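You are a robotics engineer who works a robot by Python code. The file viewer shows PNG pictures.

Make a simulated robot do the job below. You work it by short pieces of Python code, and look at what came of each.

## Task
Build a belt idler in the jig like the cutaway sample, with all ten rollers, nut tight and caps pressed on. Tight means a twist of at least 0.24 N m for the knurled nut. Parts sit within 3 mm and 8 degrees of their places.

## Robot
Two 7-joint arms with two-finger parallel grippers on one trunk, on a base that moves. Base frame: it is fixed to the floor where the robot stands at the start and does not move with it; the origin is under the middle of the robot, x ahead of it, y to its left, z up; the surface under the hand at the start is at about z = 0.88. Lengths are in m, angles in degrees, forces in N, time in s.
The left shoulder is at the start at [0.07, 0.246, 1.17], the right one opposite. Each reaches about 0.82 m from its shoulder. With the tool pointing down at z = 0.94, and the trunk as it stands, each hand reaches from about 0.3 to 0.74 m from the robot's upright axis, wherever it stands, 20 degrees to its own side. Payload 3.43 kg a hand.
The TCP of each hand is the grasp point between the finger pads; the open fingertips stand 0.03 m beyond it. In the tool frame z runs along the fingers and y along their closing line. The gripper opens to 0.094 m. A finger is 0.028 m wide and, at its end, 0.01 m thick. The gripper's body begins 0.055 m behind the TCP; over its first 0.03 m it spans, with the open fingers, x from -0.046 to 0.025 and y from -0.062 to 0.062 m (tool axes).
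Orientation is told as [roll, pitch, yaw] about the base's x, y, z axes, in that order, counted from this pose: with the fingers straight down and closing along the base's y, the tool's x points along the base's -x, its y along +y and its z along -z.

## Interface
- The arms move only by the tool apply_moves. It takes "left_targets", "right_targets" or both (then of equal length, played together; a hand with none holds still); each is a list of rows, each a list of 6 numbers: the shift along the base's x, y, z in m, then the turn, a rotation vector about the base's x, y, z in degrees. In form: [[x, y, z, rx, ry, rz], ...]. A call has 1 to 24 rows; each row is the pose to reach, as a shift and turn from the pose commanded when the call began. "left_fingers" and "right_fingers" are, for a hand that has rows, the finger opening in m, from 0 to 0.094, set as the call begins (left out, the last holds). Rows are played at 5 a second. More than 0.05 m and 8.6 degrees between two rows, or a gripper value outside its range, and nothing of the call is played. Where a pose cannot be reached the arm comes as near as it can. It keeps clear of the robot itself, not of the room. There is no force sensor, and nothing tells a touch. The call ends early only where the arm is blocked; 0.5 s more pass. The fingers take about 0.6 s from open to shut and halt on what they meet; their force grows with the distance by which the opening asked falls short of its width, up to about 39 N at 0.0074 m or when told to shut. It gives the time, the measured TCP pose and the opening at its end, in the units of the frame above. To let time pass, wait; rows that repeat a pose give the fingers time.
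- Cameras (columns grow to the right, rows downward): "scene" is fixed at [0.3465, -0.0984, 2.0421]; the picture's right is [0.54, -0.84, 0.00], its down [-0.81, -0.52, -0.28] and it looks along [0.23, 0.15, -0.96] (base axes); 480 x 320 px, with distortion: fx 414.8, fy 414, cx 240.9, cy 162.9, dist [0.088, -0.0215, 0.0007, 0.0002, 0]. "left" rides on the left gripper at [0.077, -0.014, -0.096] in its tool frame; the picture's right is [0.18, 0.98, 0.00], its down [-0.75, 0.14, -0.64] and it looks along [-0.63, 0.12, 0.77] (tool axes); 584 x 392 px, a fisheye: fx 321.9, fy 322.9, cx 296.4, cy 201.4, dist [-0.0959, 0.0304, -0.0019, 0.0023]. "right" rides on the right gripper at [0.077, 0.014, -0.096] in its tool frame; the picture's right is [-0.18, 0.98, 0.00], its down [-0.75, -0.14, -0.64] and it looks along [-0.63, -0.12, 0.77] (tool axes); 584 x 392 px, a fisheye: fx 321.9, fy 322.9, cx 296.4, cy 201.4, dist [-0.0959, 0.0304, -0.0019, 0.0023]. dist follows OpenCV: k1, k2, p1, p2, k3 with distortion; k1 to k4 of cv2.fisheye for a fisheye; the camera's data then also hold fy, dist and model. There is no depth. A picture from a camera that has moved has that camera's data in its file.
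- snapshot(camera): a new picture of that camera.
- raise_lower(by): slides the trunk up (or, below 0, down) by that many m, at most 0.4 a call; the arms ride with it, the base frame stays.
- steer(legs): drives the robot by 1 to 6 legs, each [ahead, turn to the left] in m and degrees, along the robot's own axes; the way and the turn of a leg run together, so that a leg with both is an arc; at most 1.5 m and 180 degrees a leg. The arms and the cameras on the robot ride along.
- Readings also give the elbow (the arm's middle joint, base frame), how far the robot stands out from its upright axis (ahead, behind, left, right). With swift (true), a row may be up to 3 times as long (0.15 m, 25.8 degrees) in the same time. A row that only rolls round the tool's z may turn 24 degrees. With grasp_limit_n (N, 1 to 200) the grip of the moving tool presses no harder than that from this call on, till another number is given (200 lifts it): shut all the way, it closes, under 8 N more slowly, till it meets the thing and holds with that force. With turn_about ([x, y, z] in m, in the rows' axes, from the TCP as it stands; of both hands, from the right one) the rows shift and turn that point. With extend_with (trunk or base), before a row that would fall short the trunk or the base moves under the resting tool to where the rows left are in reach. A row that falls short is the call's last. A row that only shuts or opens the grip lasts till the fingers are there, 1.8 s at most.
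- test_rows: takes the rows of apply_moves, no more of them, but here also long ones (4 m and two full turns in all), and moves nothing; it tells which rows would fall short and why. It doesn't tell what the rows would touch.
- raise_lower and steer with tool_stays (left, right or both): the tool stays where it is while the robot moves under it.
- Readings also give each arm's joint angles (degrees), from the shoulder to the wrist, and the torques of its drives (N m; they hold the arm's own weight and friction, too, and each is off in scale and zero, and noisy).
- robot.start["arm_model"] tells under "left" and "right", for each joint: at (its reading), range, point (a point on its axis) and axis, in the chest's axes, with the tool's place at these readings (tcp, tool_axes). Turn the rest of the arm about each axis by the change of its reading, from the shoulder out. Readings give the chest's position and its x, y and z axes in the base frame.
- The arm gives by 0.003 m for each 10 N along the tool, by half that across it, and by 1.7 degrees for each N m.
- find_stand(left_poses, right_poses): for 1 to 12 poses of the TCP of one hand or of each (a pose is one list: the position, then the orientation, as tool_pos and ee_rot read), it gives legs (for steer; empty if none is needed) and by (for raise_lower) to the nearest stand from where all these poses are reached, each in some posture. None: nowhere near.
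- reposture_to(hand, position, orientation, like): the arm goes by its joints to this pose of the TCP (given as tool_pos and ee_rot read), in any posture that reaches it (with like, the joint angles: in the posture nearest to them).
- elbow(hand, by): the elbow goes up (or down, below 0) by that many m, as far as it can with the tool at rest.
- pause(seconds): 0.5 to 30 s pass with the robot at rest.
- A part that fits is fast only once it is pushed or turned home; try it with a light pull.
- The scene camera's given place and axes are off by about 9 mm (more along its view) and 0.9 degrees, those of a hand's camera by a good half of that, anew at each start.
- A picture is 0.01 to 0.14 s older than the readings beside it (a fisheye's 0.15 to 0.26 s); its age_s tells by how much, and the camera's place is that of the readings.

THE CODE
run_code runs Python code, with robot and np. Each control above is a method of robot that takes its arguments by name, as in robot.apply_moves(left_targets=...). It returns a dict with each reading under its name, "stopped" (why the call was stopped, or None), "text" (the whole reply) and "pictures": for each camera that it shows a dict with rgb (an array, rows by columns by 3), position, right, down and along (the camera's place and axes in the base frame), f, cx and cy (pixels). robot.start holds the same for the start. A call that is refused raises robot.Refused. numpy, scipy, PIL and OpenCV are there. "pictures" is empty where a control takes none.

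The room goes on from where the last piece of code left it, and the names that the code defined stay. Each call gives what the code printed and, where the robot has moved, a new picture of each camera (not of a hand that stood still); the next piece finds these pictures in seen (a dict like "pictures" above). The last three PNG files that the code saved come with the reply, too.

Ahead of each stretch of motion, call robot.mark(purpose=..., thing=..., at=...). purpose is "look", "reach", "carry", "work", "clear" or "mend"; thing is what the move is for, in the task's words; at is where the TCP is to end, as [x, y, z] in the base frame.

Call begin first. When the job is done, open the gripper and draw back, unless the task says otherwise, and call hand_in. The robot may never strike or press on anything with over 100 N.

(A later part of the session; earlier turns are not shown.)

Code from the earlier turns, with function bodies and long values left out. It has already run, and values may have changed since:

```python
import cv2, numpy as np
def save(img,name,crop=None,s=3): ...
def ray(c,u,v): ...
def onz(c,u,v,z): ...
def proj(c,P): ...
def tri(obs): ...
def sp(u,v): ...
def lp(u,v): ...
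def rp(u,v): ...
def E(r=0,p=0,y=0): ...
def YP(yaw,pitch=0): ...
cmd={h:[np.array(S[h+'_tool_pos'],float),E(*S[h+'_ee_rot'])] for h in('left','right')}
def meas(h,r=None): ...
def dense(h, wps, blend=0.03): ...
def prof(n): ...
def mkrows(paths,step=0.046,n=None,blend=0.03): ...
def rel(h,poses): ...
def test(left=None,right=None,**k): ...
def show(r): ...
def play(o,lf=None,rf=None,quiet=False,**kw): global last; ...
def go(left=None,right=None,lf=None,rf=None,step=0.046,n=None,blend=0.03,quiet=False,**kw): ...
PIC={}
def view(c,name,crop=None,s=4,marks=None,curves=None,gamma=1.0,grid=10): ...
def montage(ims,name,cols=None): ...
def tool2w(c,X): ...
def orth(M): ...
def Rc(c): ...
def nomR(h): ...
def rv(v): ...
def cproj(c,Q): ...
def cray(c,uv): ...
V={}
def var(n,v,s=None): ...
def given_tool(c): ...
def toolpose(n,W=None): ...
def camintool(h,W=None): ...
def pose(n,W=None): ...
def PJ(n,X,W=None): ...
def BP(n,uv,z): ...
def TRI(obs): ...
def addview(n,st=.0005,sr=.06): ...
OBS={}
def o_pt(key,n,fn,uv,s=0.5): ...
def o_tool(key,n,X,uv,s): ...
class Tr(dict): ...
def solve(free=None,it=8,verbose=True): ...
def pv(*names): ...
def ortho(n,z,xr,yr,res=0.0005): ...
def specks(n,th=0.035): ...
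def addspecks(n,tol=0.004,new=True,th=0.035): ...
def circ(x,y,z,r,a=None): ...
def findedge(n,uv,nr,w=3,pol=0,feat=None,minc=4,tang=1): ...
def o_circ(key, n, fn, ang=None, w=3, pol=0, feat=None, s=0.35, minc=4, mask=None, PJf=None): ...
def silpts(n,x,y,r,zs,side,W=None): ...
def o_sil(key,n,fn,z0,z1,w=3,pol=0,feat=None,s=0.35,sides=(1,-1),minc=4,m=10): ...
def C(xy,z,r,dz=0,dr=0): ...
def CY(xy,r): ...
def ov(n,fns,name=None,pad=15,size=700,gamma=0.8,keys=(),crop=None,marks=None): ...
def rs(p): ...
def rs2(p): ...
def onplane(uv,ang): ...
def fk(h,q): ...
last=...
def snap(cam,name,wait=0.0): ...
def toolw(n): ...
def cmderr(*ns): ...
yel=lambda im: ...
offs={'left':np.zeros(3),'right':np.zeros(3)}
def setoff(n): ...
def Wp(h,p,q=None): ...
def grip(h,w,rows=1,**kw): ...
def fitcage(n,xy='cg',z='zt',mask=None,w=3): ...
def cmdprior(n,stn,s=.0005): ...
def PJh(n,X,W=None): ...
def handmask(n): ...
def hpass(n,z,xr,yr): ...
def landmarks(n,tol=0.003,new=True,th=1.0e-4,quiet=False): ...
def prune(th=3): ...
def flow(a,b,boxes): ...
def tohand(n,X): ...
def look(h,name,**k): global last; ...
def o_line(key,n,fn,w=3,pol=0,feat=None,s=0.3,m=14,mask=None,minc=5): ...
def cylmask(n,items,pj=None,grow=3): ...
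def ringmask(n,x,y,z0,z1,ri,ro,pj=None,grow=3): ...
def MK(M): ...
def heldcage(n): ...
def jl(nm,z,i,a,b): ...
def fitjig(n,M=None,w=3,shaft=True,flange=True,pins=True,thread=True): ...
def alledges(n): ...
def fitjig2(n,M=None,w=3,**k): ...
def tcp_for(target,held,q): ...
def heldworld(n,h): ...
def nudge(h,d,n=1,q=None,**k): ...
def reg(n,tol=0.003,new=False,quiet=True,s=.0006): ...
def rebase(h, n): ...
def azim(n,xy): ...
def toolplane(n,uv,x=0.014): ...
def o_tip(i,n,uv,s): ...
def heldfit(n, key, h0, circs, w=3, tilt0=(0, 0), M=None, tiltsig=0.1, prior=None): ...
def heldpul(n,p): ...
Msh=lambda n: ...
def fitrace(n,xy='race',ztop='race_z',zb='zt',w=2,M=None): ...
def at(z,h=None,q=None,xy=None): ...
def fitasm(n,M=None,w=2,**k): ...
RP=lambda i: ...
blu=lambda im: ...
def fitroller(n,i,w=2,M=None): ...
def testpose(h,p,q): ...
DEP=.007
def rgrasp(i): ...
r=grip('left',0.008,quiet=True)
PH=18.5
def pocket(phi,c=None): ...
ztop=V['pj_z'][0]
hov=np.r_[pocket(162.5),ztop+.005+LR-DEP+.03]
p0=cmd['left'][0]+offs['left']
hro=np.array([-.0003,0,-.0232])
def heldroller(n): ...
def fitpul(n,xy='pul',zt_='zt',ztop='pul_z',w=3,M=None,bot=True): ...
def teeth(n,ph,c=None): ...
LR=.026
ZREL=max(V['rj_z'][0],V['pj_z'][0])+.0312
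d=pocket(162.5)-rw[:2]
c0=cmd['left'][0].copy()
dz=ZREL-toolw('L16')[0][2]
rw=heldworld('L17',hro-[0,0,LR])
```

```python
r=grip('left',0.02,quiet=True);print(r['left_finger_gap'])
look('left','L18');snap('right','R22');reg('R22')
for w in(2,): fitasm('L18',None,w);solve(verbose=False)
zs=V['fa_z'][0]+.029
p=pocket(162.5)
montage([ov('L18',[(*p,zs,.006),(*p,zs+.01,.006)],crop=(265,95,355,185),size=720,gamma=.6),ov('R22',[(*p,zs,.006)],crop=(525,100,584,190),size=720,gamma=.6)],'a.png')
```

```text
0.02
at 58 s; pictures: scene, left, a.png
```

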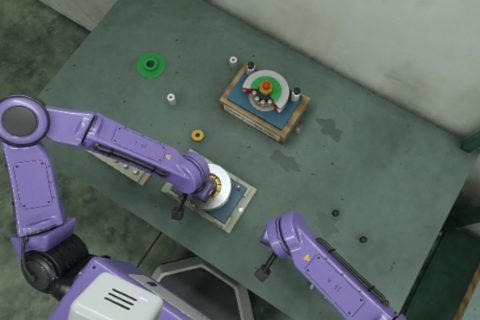

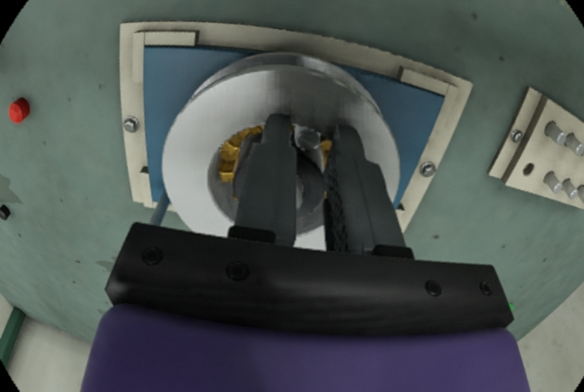

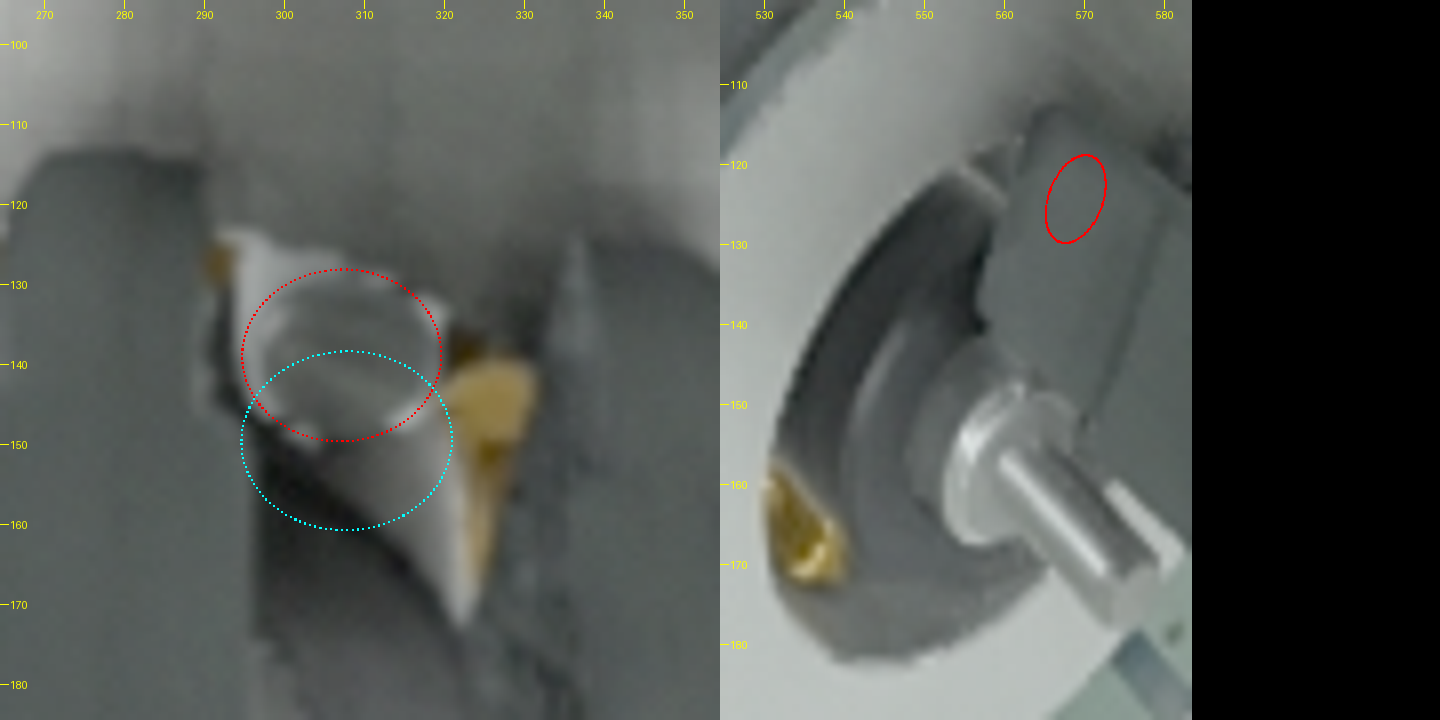

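```python
def flowrows(h,wps,steps,blend=.025,acc=.026,vend=.004):
    f,Lt=dense(h,wps,blend)
    P=[cmd[h][0]]+[np.array(w[0],float) for w in wps];Q=[cmd[h][1]]
    for w in wps: Q.append(w[1] if w[1] is not None else Q[-1])
    Ls=[max(np.linalg.norm(P[i+1]-P[i]),np.degrees((Q[i+1]*Q[i].inv()).magnitude())/8.6*0.05,1e-6) for i in range(len(wps))]
    s=np.linspace(0,Lt,600);ds=s[1];v=np.array(steps)[np.minimum(np.searchsorted(np.cumsum(Ls),s),len(wps)-1)].astype(float)
    v[0]=min(v[0],.008);v[-1]=min(v[-1],vend)
    for i in range(1,600): v[i]=min(v[i],np.sqrt(v[i-1]**2+2*acc*ds))
    for i in range(598,-1,-1): v[i]=min(v[i],np.sqrt(v[i+1]**2+2*acc*.7*ds))
    t=np.r_[0,np.cumsum(ds*2/(v[1:]+v[:-1]))];n=max(1,int(np.ceil(t[-1])))
    return [f(np.interp(t[-1]*k/n,t,s)) for k in range(1,n+1)]
def fly(h,wps,steps,fing=None,blend=.025,quiet=True,vend=.004,**kw):
    if fing is not None: kw[h[0]+'f']=fing
    r=play({h:flowrows(h,[Wp(h,*w) for w in wps],steps,blend,vend=vend)},quiet=quiet,**kw)
    if r['stopped']: raise RuntimeError('stopped')
    return r
def here(h): return cmd[h][0]+offs[h]
def local(n,extra=()):
    solve(['v_'+n]+list(extra),verbose=False,it=5)
LEFT=[0,1,2,3,4,6,7,8,9];NR=[1];ZC=1.028
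OR=np.array([.0013,.0011,.0009]);OJ=np.array([.0014,.0012,.0010])
def pickroller(i,yaw):
    k=NR[0]+1;q=YP(yaw);g=rgrasp(i);offs['left']=OR.copy();p0=here('left')
    robot.mark(purpose='reach',thing='roller %d'%k,at=list(g))
    up=np.r_[p0[:2],1.016];q0=cmd['left'][1]
    fly('left',[(up,q0),(np.r_[g[:2]*.85+p0[:2]*.15,1.0],q),(g+[0,0,.026],q),(g,q)],[.03,.047,.035,.014],fing=.021,blend=.02)
    r=grip('left',0.008,quiet=True);n='K%da'%k;snap('left',n);reg(n);LEFT.remove(i)
    for w in(3,2):
        for j in LEFT: fitroller(n,j,w)
        local(n)
    print('gap',r['left_finger_gap']);cmderr(n);th=tohand(n,np.r_[V['ro%d'%i],V['ro_z']])[0];print('top in hand',th*1000)
    assert .0102<r['left_finger_gap']<.0122
    return th
def hoverroller(phi,yaw,th):
    k=NR[0]+1;q=YP(yaw);p0=here('left');offs['left']=OJ.copy();h=np.array([th[0],0,th[2]])
    hov=tcp_for(np.r_[pocket(phi),ZREL-.03+DEP+.023],h,q)
    robot.mark(purpose='carry',thing='roller %d'%k,at=[hov[0],hov[1],ZREL])
    fly('left',[(p0+[0,0,.028],q),(np.r_[p0[:2]*.75+hov[:2]*.25,ZC-.008],q),(np.r_[hov[:2],ZC+.004],q),(hov,q)],[.02,.047,.047,.017],blend=.018)
    n='K%db'%k;look('left',n)
    for w in(3,2): fitasm(n,heldroller(n),w);local(n)
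    rw=heldworld(n,h-[0,0,LR]);d=pocket(phi)-rw[:2];cmderr(n);print('roller-pocket',-d*1000,'above',(rw[2]-V['rj_z'])*1000)
    return n,d,rw
def droproller(phi,n,d):
    k=NR[0]+1;c0=cmd['left'][0].copy();dz=ZREL-toolw(n)[0][2]
    r=go(left=[(c0+[d[0],d[1],-.003],None),(c0+[d[0],d[1],dz],None)],step=0.007,blend=.002,quiet=True)
    if r['stopped']: raise RuntimeError('stopped')
    snap('left','K%dc'%k)
    r=grip('left',0.02,rows=2,quiet=True);m='K%dd'%k;snap('left',m);reg(m)
    for w in(3,2): fitasm(m,None,w);local(m)
    cmderr(m);print('tcp-pocket',(toolw(m)[0][:2]-pocket(phi))*1000);NR[0]+=1
    return m
def rollerview(k,phi,size=480):
    cr=(268,98,350,180);p=pocket(phi);zs=V['fa_z'][0]+.0295
    ims=[view(PIC['K%d%s'%(k,a)],None,cr,size/82,gamma=.6) for a in 'abc' if 'K%d%s'%(k,a) in PIC]
    if 'K%dd'%k in PIC: ims.append(ov('K%dd'%k,[(*p,zs,.0065)],crop=cr,size=size,gamma=.6))
    return ims
th=pickroller(6,0);n,d,rw=hoverroller(342.5,0,th)
montage(rollerview(2,342.5),'a.png')
view(PIC[n],'b.png',(170,10,440,230),5,gamma=.7,marks=alledges(n),curves=[PJ(n,circ(*C('pj','pj_z','pul_b')(V))),PJ(n,circ(*C('rj','rj_z','race_r')(V))),PJ(n,circ(*rw,.006)),np.vstack(teeth(n,PH)),PJ(n,circ(*pocket(162.5),V['fa_z'][0]+.0295,.006))])
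```

```text
gap 0.0107
K2a true-cmd [0.63 0.97 1.31] [ 0.12  0.05 -0.1 ] +- [0.06 0.06 0.09] true-read [ 0.19 -0.66 -0.48] [-0.09 -0.06 -0.06]
top in hand [  0.6885   0.079  -23.4048]
K2b true-cmd [1.81 1.68 0.94] [ 0.08  0.07 -0.14] +- [0.11 0.07 0.07] true-read [-0.38 -0.01 -0.41] [-0.1   0.02 -0.04]
roller-pocket [0.3537 0.5484] above [5.1273]
at 65 s; pictures: scene, left, a.png, b.png
```

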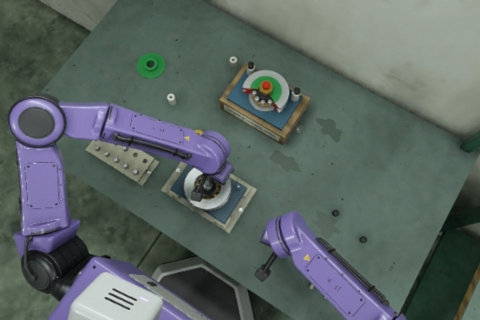

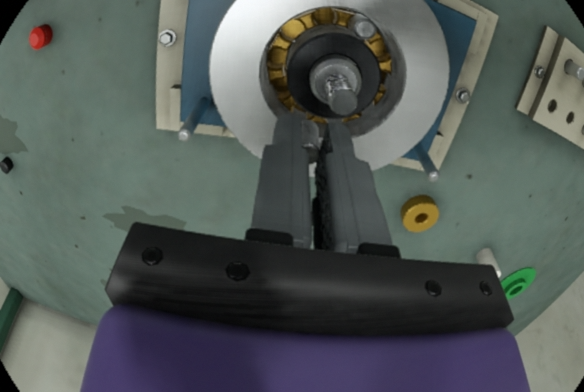

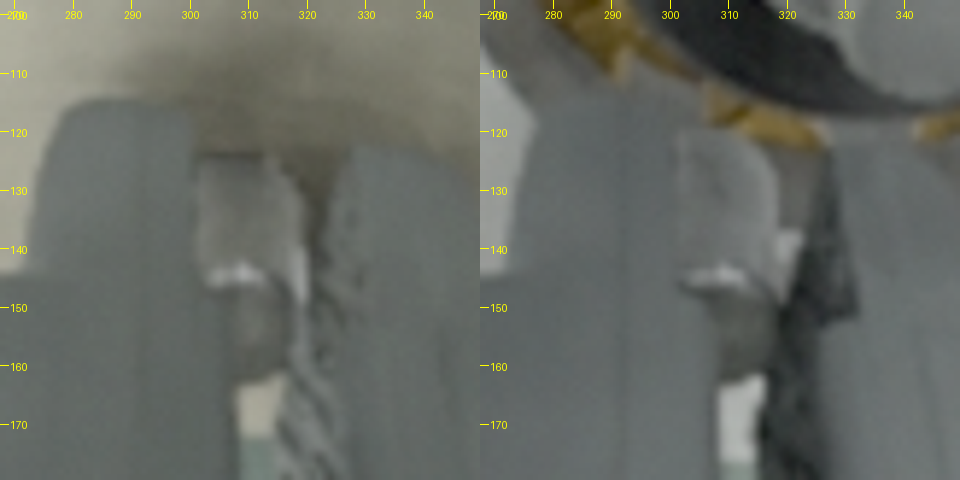

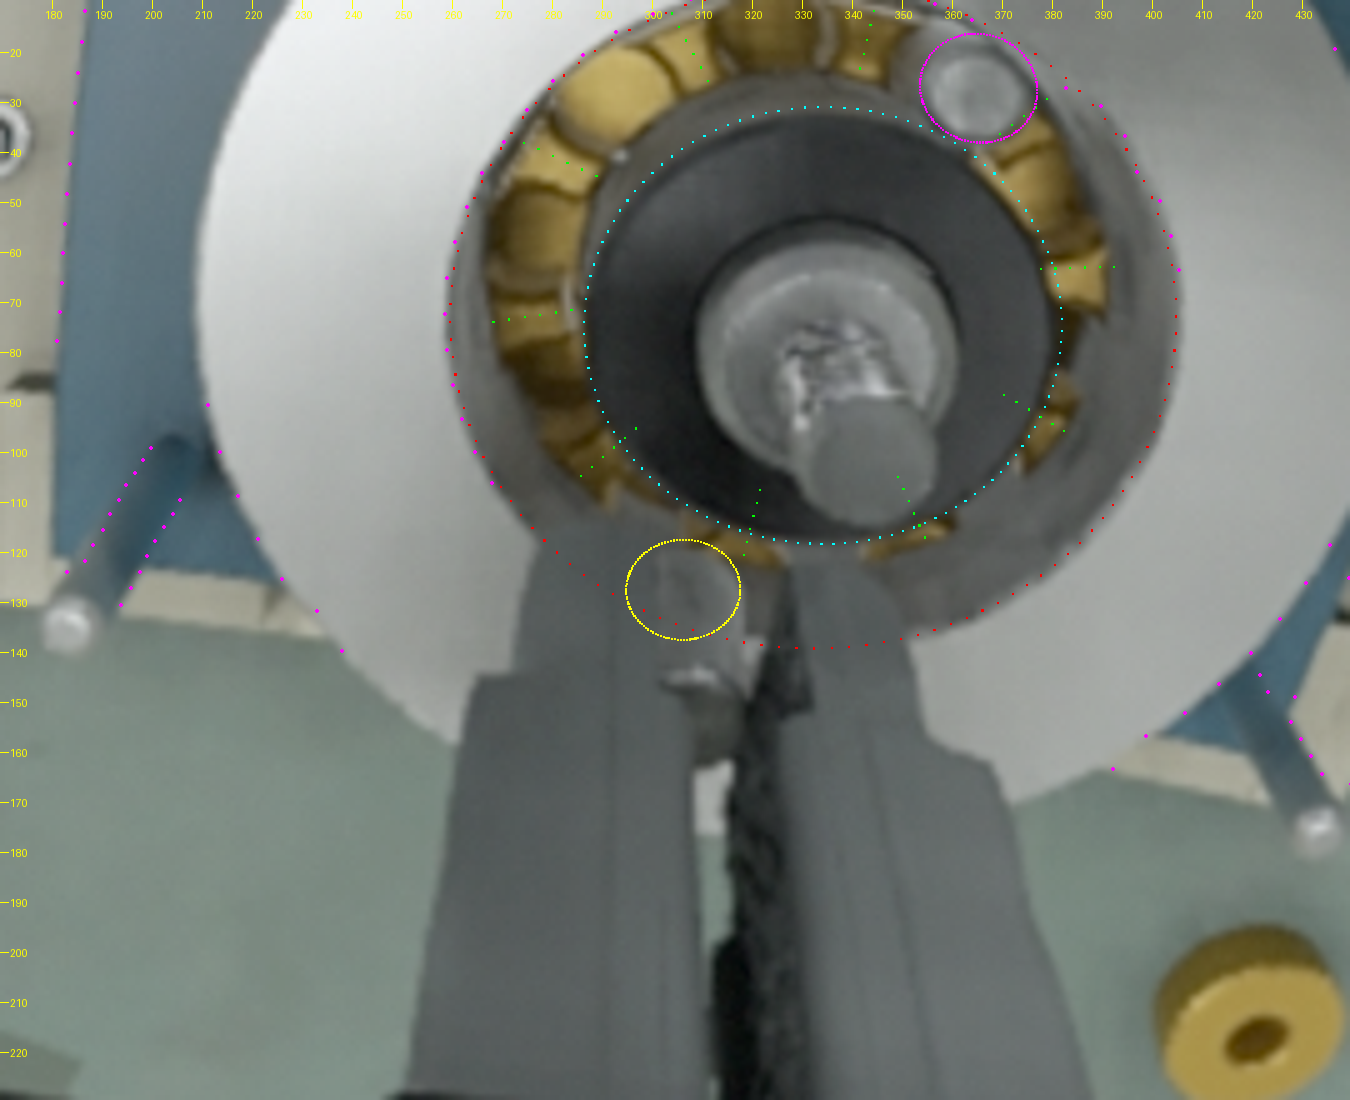

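```python
m=droproller(342.5,n,d)
montage(rollerview(2,342.5),'a.png')
th=pickroller(0,0);n,d,rw=hoverroller(18.5,0,th)
DONE=[162.5,342.5]
def jigview(n,name,rw=None):
    c=PJ(n,np.r_[V['sh'],V['pj_z']])[0]
    cur=[PJ(n,circ(*C('pj','pj_z','pul_b')(V))),PJ(n,circ(*C('rj','rj_z','race_r')(V))),np.vstack(teeth(n,PH)),np.vstack([PJ(n,circ(*pocket(p),V['fa_z'][0]+.0295,.006,np.arange(0,360,12))) for p in DONE])]
    if rw is not None: cur.append(PJ(n,circ(*rw,.006)))
    return view(PIC[n],name,(c[0]-100,c[1]-85,c[0]+100,c[1]+105),5,gamma=.7,curves=cur)
jigview(n,'b.png',rw)
```

```text
K2d true-cmd [1.96 1.7  0.83] [ 0.01  0.18 -0.09] +- [0.08 0.06 0.06] true-read [-0.32 -0.2  -1.13] [-0.18  0.02  0.05]
tcp-pocket [-0.485  -0.0505]
gap 0.0112
K3a true-cmd [1.34 1.19 0.91] [ 0.1   0.11 -0.09] +- [0.1  0.13 0.1 ] true-read [-0.88 -0.23 -0.23] [-0.04 -0.1   0.11]
top in hand [  0.0048  -0.1261 -23.0075]
K3b true-cmd [2.56 0.96 0.47] [ 0.1   0.24 -0.15] +- [0.1  0.07 0.07] true-read [ 0.69  0.22 -0.3 ] [ 0.01 -0.    0.  ]
roller-pocket [ 0.9486 -0.1558] above [4.6538]
at 73 s; pictures: scene, left, a.png, b.png
```

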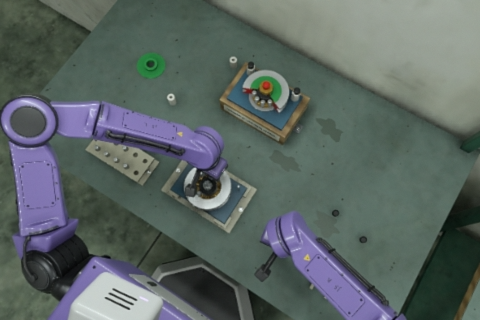

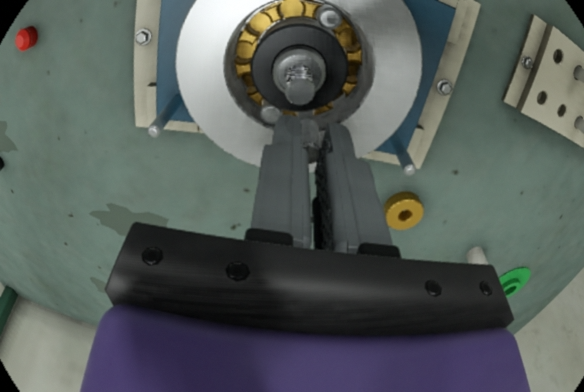

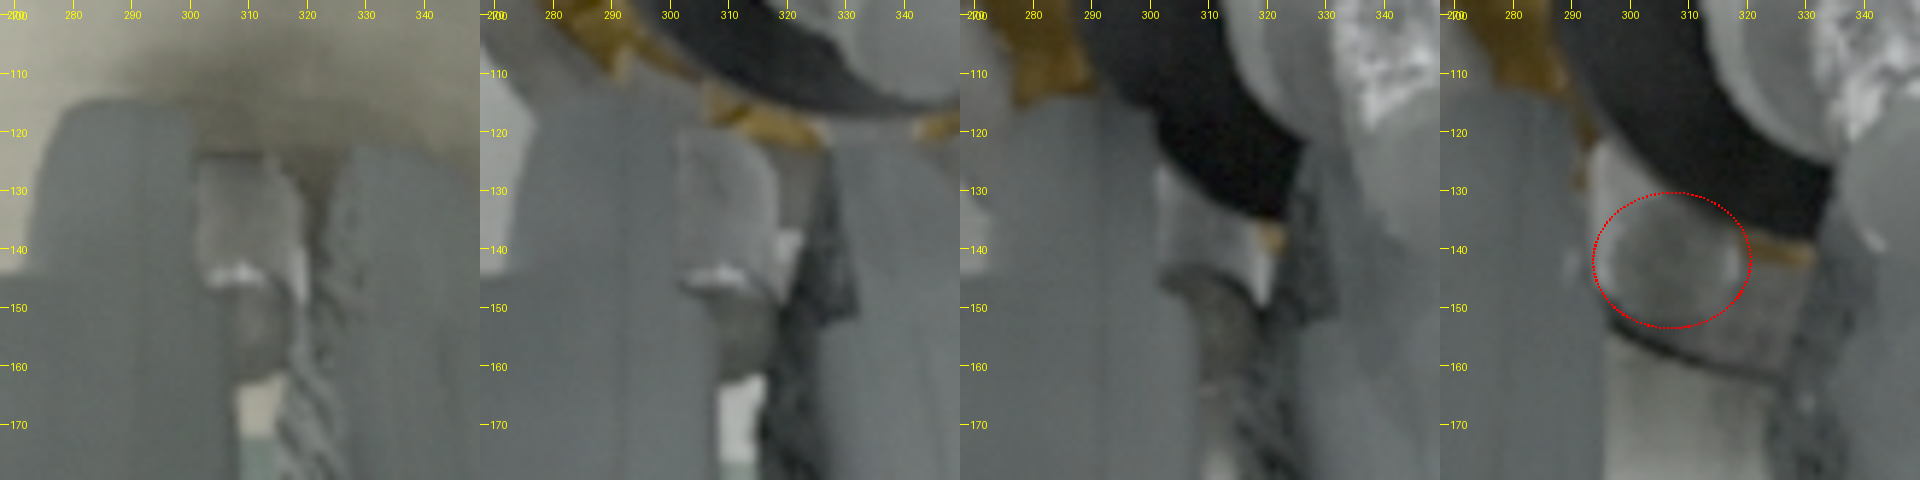

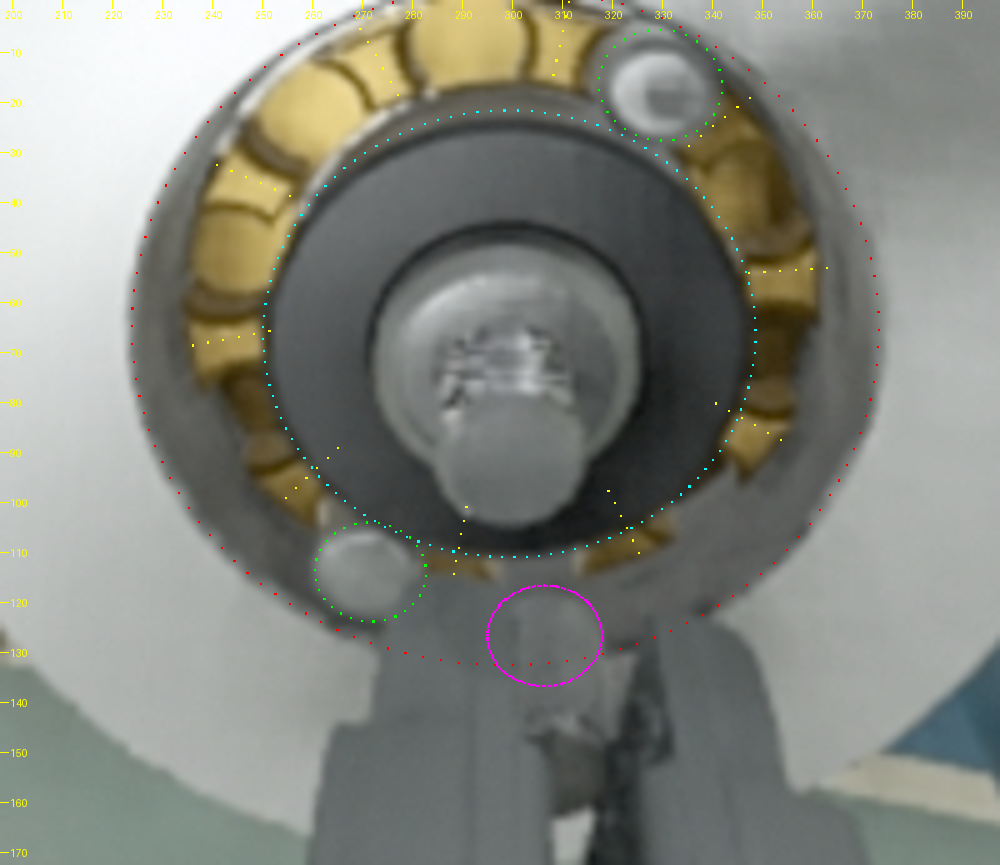

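```python
for v_ in('K2b','K3b'):
    fitrace(v_,'rj','rj_z',None,w=2,M=Msh(v_));OBS.pop(('rj_b',v_),None)
prune();solve(verbose=False);pv('sh','pj','rj','pj_z','rj_z')
rw=heldworld(n,np.array([th[0],0,th[2]-LR]));d=pocket(18.5)-rw[:2];print(d*1000)
ZREL=max(V['rj_z'][0],V['pj_z'][0])+.0312
m=droproller(18.5,n,d);DONE.append(18.5)
montage(rollerview(3,18.5),'a.png')
th=pickroller(1,0);n,d,rw=hoverroller(198.5,0,th)
jigview(n,'b.png',rw)
```

```text
sh [508.74 120.36] +- [0.4 0.3]
pj [508.16 120.57] +- [0.41 0.3 ]
rj [508.4  120.85] +- [0.42 0.31]
pj_z [935.38] +- [0.56]
rj_z [935.19] +- [0.59]
[-0.7328  0.1069]
K3d true-cmd [1.92 0.39 0.68] [ 0.08  0.23 -0.11] +- [0.08 0.07 0.06] true-read [ 0.29  0.59 -0.19] [-0.1  -0.05  0.04]
tcp-pocket [-0.3208 -0.6819]
gap 0.0111
K4a true-cmd [0.64 0.85 1.28] [ 0.09  0.07 -0.09] +- [0.1  0.15 0.1 ] true-read [-0.8  -0.08 -0.27] [ 0.01 -0.03  0.06]
top in hand [  0.6888   0.2143 -23.3761]
K4b true-cmd [1.43 0.75 0.6 ] [ 0.04  0.02 -0.01] +- [0.1  0.08 0.07] true-read [-1.26  1.09  0.11] [-0.1  -0.05  0.01]
roller-pocket [ 0.0171 -0.4155] above [4.9915]
at 82 s; pictures: scene, left, a.png, b.png
```

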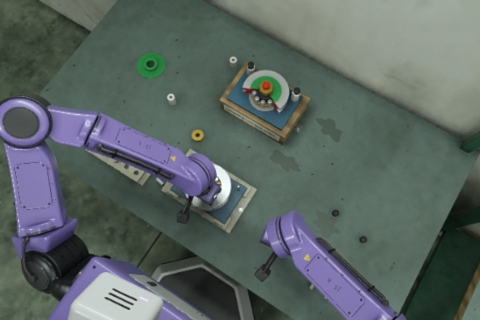

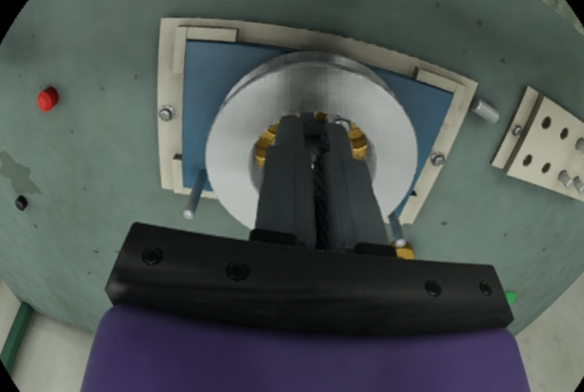

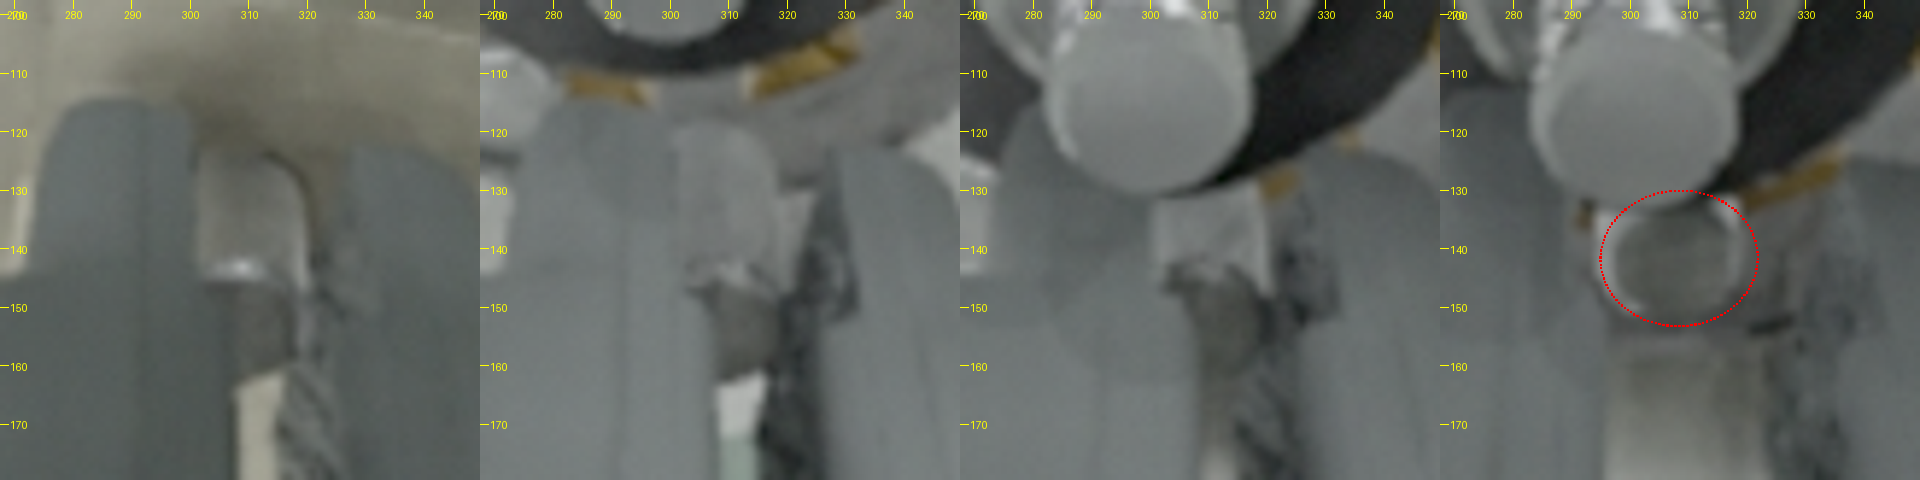

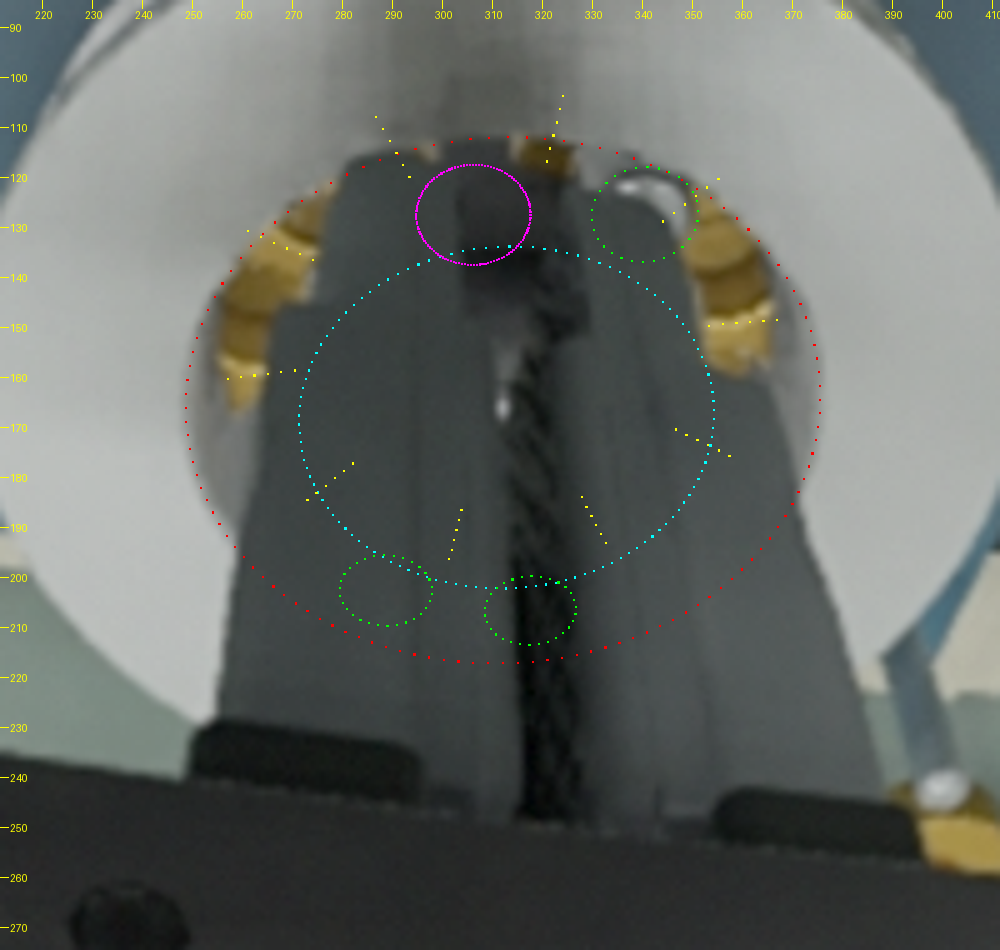

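```python
print(last['left_finger_gap'])
montage([view(PIC[k],None,(268,98,350,180),6,gamma=.6) for k in('K2a','K3a','K4a','K4b')],'a.png')
view(PIC['K4b'],'b.png',(430,60,540,170),9,gamma=.8)
snap('scene','scene2');view(PIC['scene2'],'c.png',(110,130,200,210),10)
snap('left','K4b2');flow('K4b','K4b2',[(468,92,504,128)])
```

```text
0.0087
(468, 92) [-0.   -0.02] 1.0
at 82 s; pictures: a.png, b.png, c.png
```

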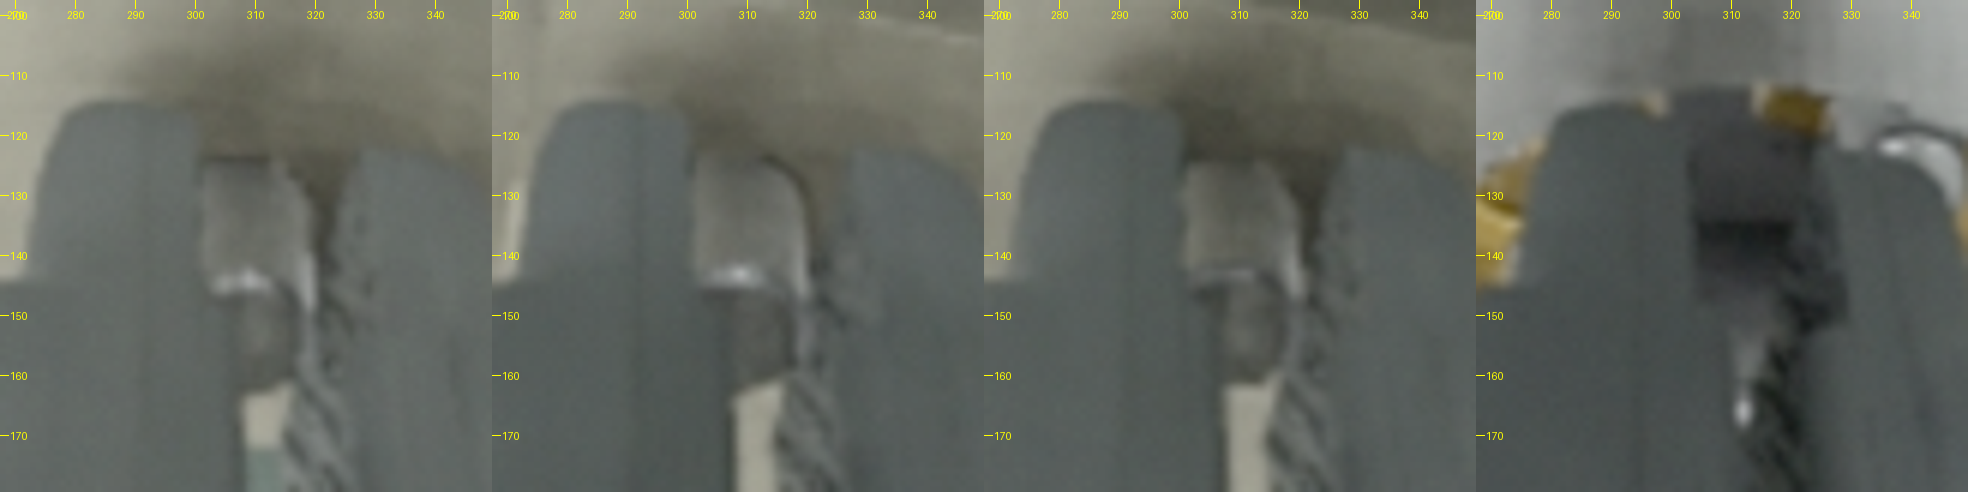

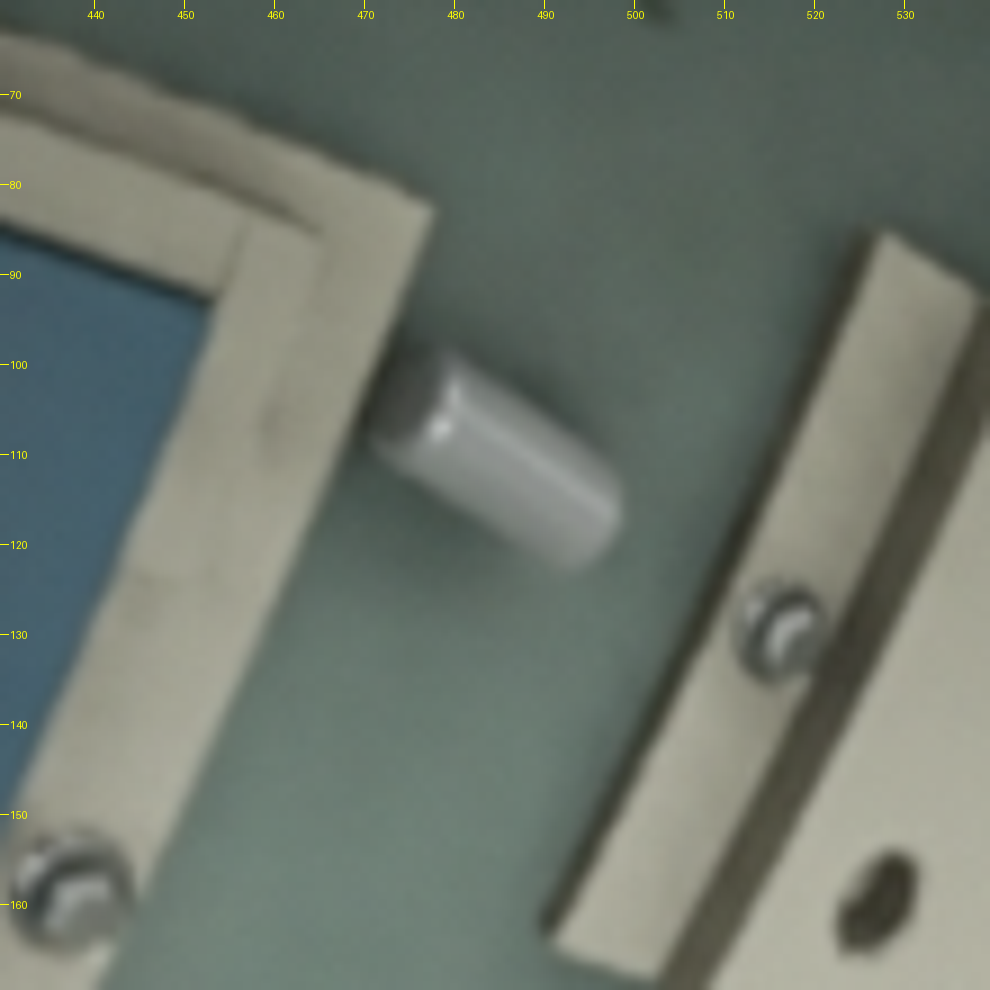

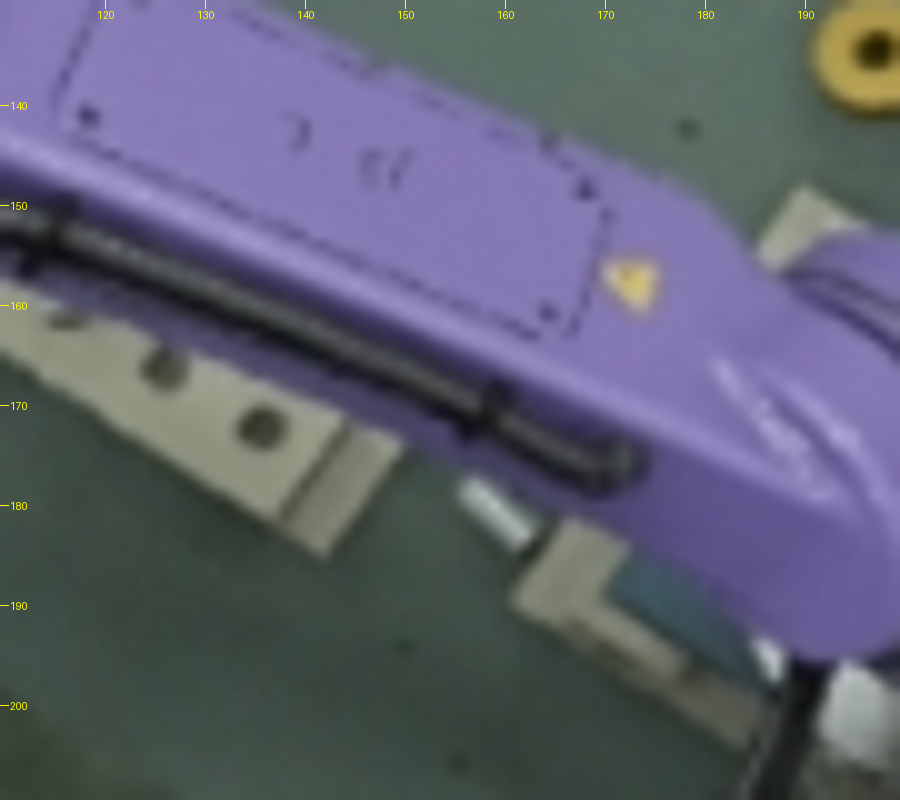

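```python
DEP=.009
def pickroller(i,yaw,mend=False):
    k=NR[0]+1;q=YP(yaw);g=rgrasp(i);offs['left']=OR.copy();p0=here('left')
    robot.mark(purpose='reach',thing='roller %d'%k,at=list(g))
    up=np.r_[p0[:2],1.018];q0=cmd['left'][1]
    fly('left',[(up,q0),(np.r_[g[:2]*.85+p0[:2]*.15,1.0],q),(g+[0,0,.028],q),(g,q)],[.03,.047,.035,.014],fing=.021,blend=.02)
    r=grip('left',0.004,quiet=True);n='K%da'%k;snap('left',n);reg(n);LEFT.remove(i)
    for w in(3,2):
        for j in LEFT: fitroller(n,j,w)
        local(n)
    print('gap',r['left_finger_gap']);cmderr(n);th=tohand(n,np.r_[V['ro%d'%i],V['ro_z']])[0];print('top in hand',th*1000)
    assert .009<r['left_finger_gap']<.0122
    return th
def hoverroller(phi,yaw,th):
    k=NR[0]+1;q=YP(yaw);p0=here('left');q0=cmd['left'][1];offs['left']=OJ.copy();h=np.array([th[0],0,th[2]])
    hov=tcp_for(np.r_[pocket(phi),ZREL-.0312+.005+LR],h,q)
    robot.mark(purpose='carry',thing='roller %d'%k,at=[hov[0],hov[1],ZREL])
    p0=cmd['left'][0]+offs['left']
    r=fly('left',[(p0+[0,0,.02],q0),(p0+[0,0,.06],q0),(np.r_[p0[:2]*.75+hov[:2]*.25,ZC-.003],q),(np.r_[hov[:2],ZC+.003],q),(hov,q)],[.012,.03,.042,.042,.017],blend=.018)
    n='K%db'%k;look('left',n);print('gap',last['left_finger_gap']);assert last['left_finger_gap']>.009
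    for w in(3,2): fitasm(n,heldroller(n),w);local(n)
    rw=heldworld(n,h-[0,0,LR]);d=pocket(phi)-rw[:2];cmderr(n);print('roller-pocket',-d*1000,'above',(rw[2]-V['rj_z'])*1000)
    return n,d,rw
for k in [k for k in OBS if k[1] in('K4a','K4b')]: del OBS[k]
PIC['lost']=PIC['K4b'];V['v_lost']=V['v_K4b'].copy()
OR=np.array([.0009,.001,.0011]);OJ=np.array([.0015,.001,.0008])
th=pickroller(2,0);n,d,rw=hoverroller(198.5,0,th)
montage(rollerview(4,198.5),'a.png');jigview(n,'b.png',rw)
```

```text
gap 0.0105
K4a true-cmd [1.48 0.84 0.43] [-0.01  0.03 -0.01] +- [0.12 0.18 0.14] true-read [ 0.03  0.23 -0.16] [-0.03 -0.03 -0.02]
top in hand [ -0.5692   0.1655 -20.3298]
gap 0.0105
K4b true-cmd [0.8  0.67 0.64] [ 0.03 -0.    0.06] +- [0.1  0.08 0.07] true-read [-0.23  0.29 -0.57] [-0.1  -0.01  0.06]
roller-pocket [-0.7041 -0.3045] above [5.0361]
at 89 s; pictures: scene, left, a.png, b.png
```

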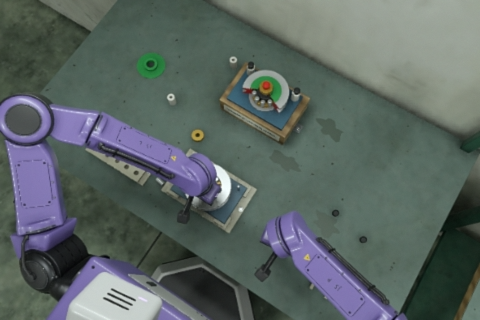

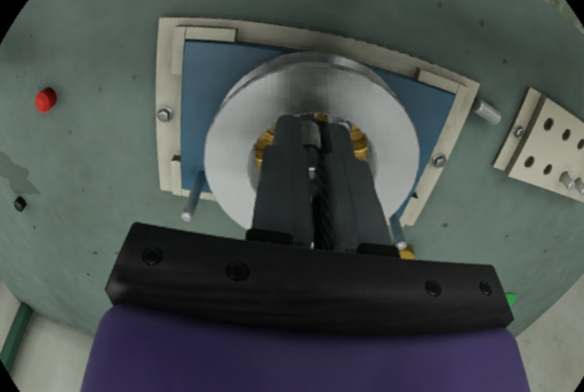

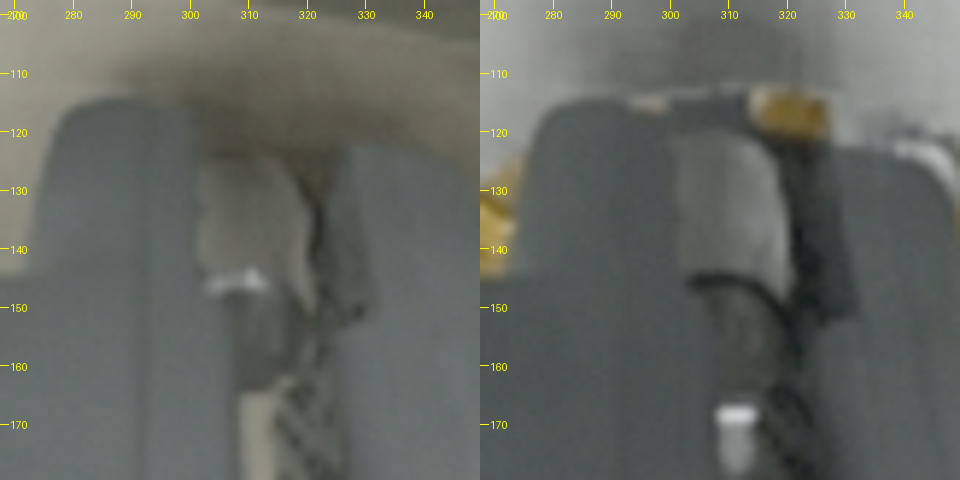

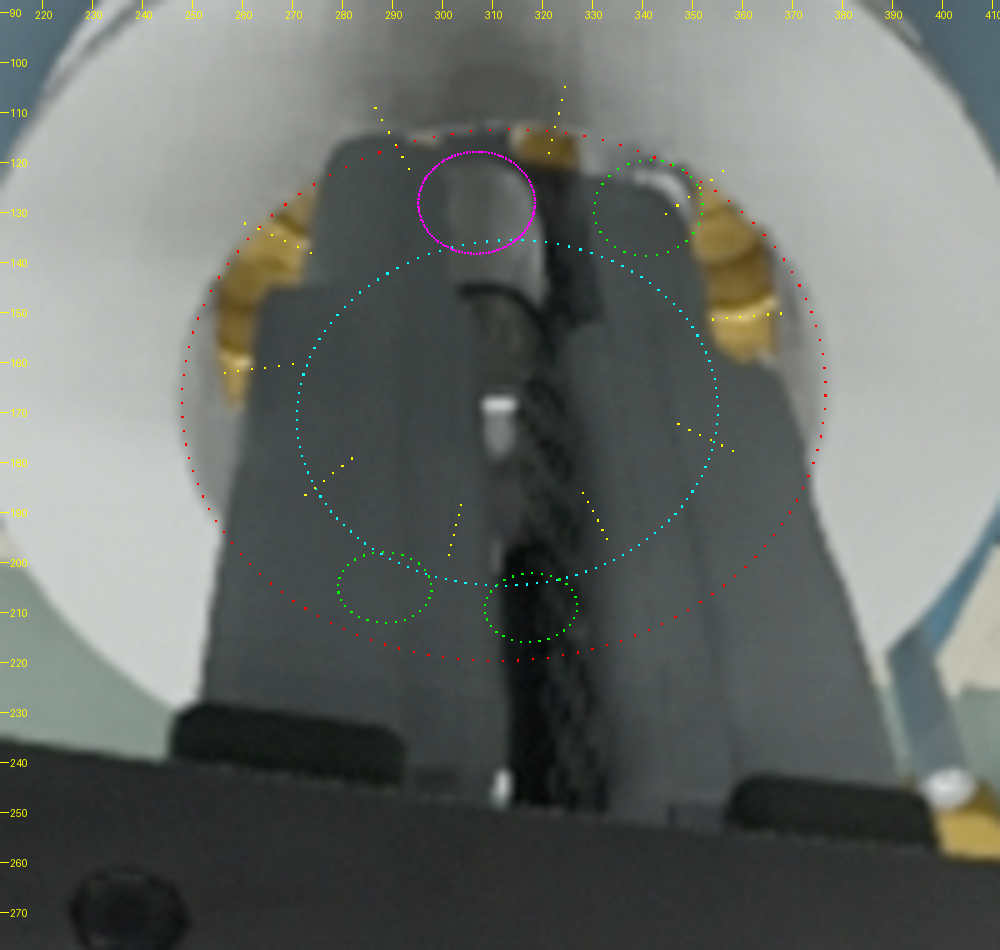

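```python
m=droproller(198.5,n,d);DONE.append(198.5)
montage(rollerview(4,198.5),'a.png')
def pickroller(i,yaw,mend=False):
    k=NR[0]+1;q=YP(yaw);g=rgrasp(i);offs['left']=OR.copy();p0=here('left')
    robot.mark(purpose='reach',thing='roller %d'%k,at=list(g))
    up=np.r_[p0[:2],1.018];q0=cmd['left'][1]
    fly('left',[(up,q0),(np.r_[g[:2]*.85+p0[:2]*.15,1.0],q),(g+[0,0,.03],q),(g,q)],[.03,.047,.035,.012],fing=.0195,blend=.02)
    r=grip('left',0.004,quiet=True);n='K%da'%k;snap('left',n);reg(n);LEFT.remove(i)
    for w in(3,2):
        for j in LEFT: fitroller(n,j,w)
        local(n)
    print('gap',r['left_finger_gap']);cmderr(n);th=tohand(n,np.r_[V['ro%d'%i],V['ro_z']])[0];print('top in hand',th*1000)
    assert .009<r['left_finger_gap']<.0122
    return th
th=pickroller(7,36);n,d,rw=hoverroller(54.5,36,th)
montage(rollerview(5,54.5),'b.png');jigview(n,'c.png',rw)
```

```text
K4d true-cmd [1.46 0.63 0.64] [-0.    0.06 -0.  ] +- [0.09 0.08 0.07] true-read [-0.11  0.18 -0.9 ] [-0.14 -0.06  0.1 ]
tcp-pocket [ 1.2322 -0.0616]
gap 0.0105
K5a true-cmd [1.15 1.19 0.73] [ 0.11  0.15 -0.14] +- [0.11 0.24 0.25] true-read [-0.67 -0.7   0.19] [ 0.02  0.02 -0.03]
top in hand [ -0.2976  -0.0715 -20.6277]
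gap 0.0105
K5b true-cmd [0.98 0.9  0.28] [-0.01  0.19 -0.19] +- [0.09 0.08 0.07] true-read [ 0.07  0.91 -0.46] [-0.04  0.01 -0.05]
roller-pocket [-0.673  -0.1085] above [4.6768]
at 99 s; pictures: scene, left, a.png, b.png, c.png
```

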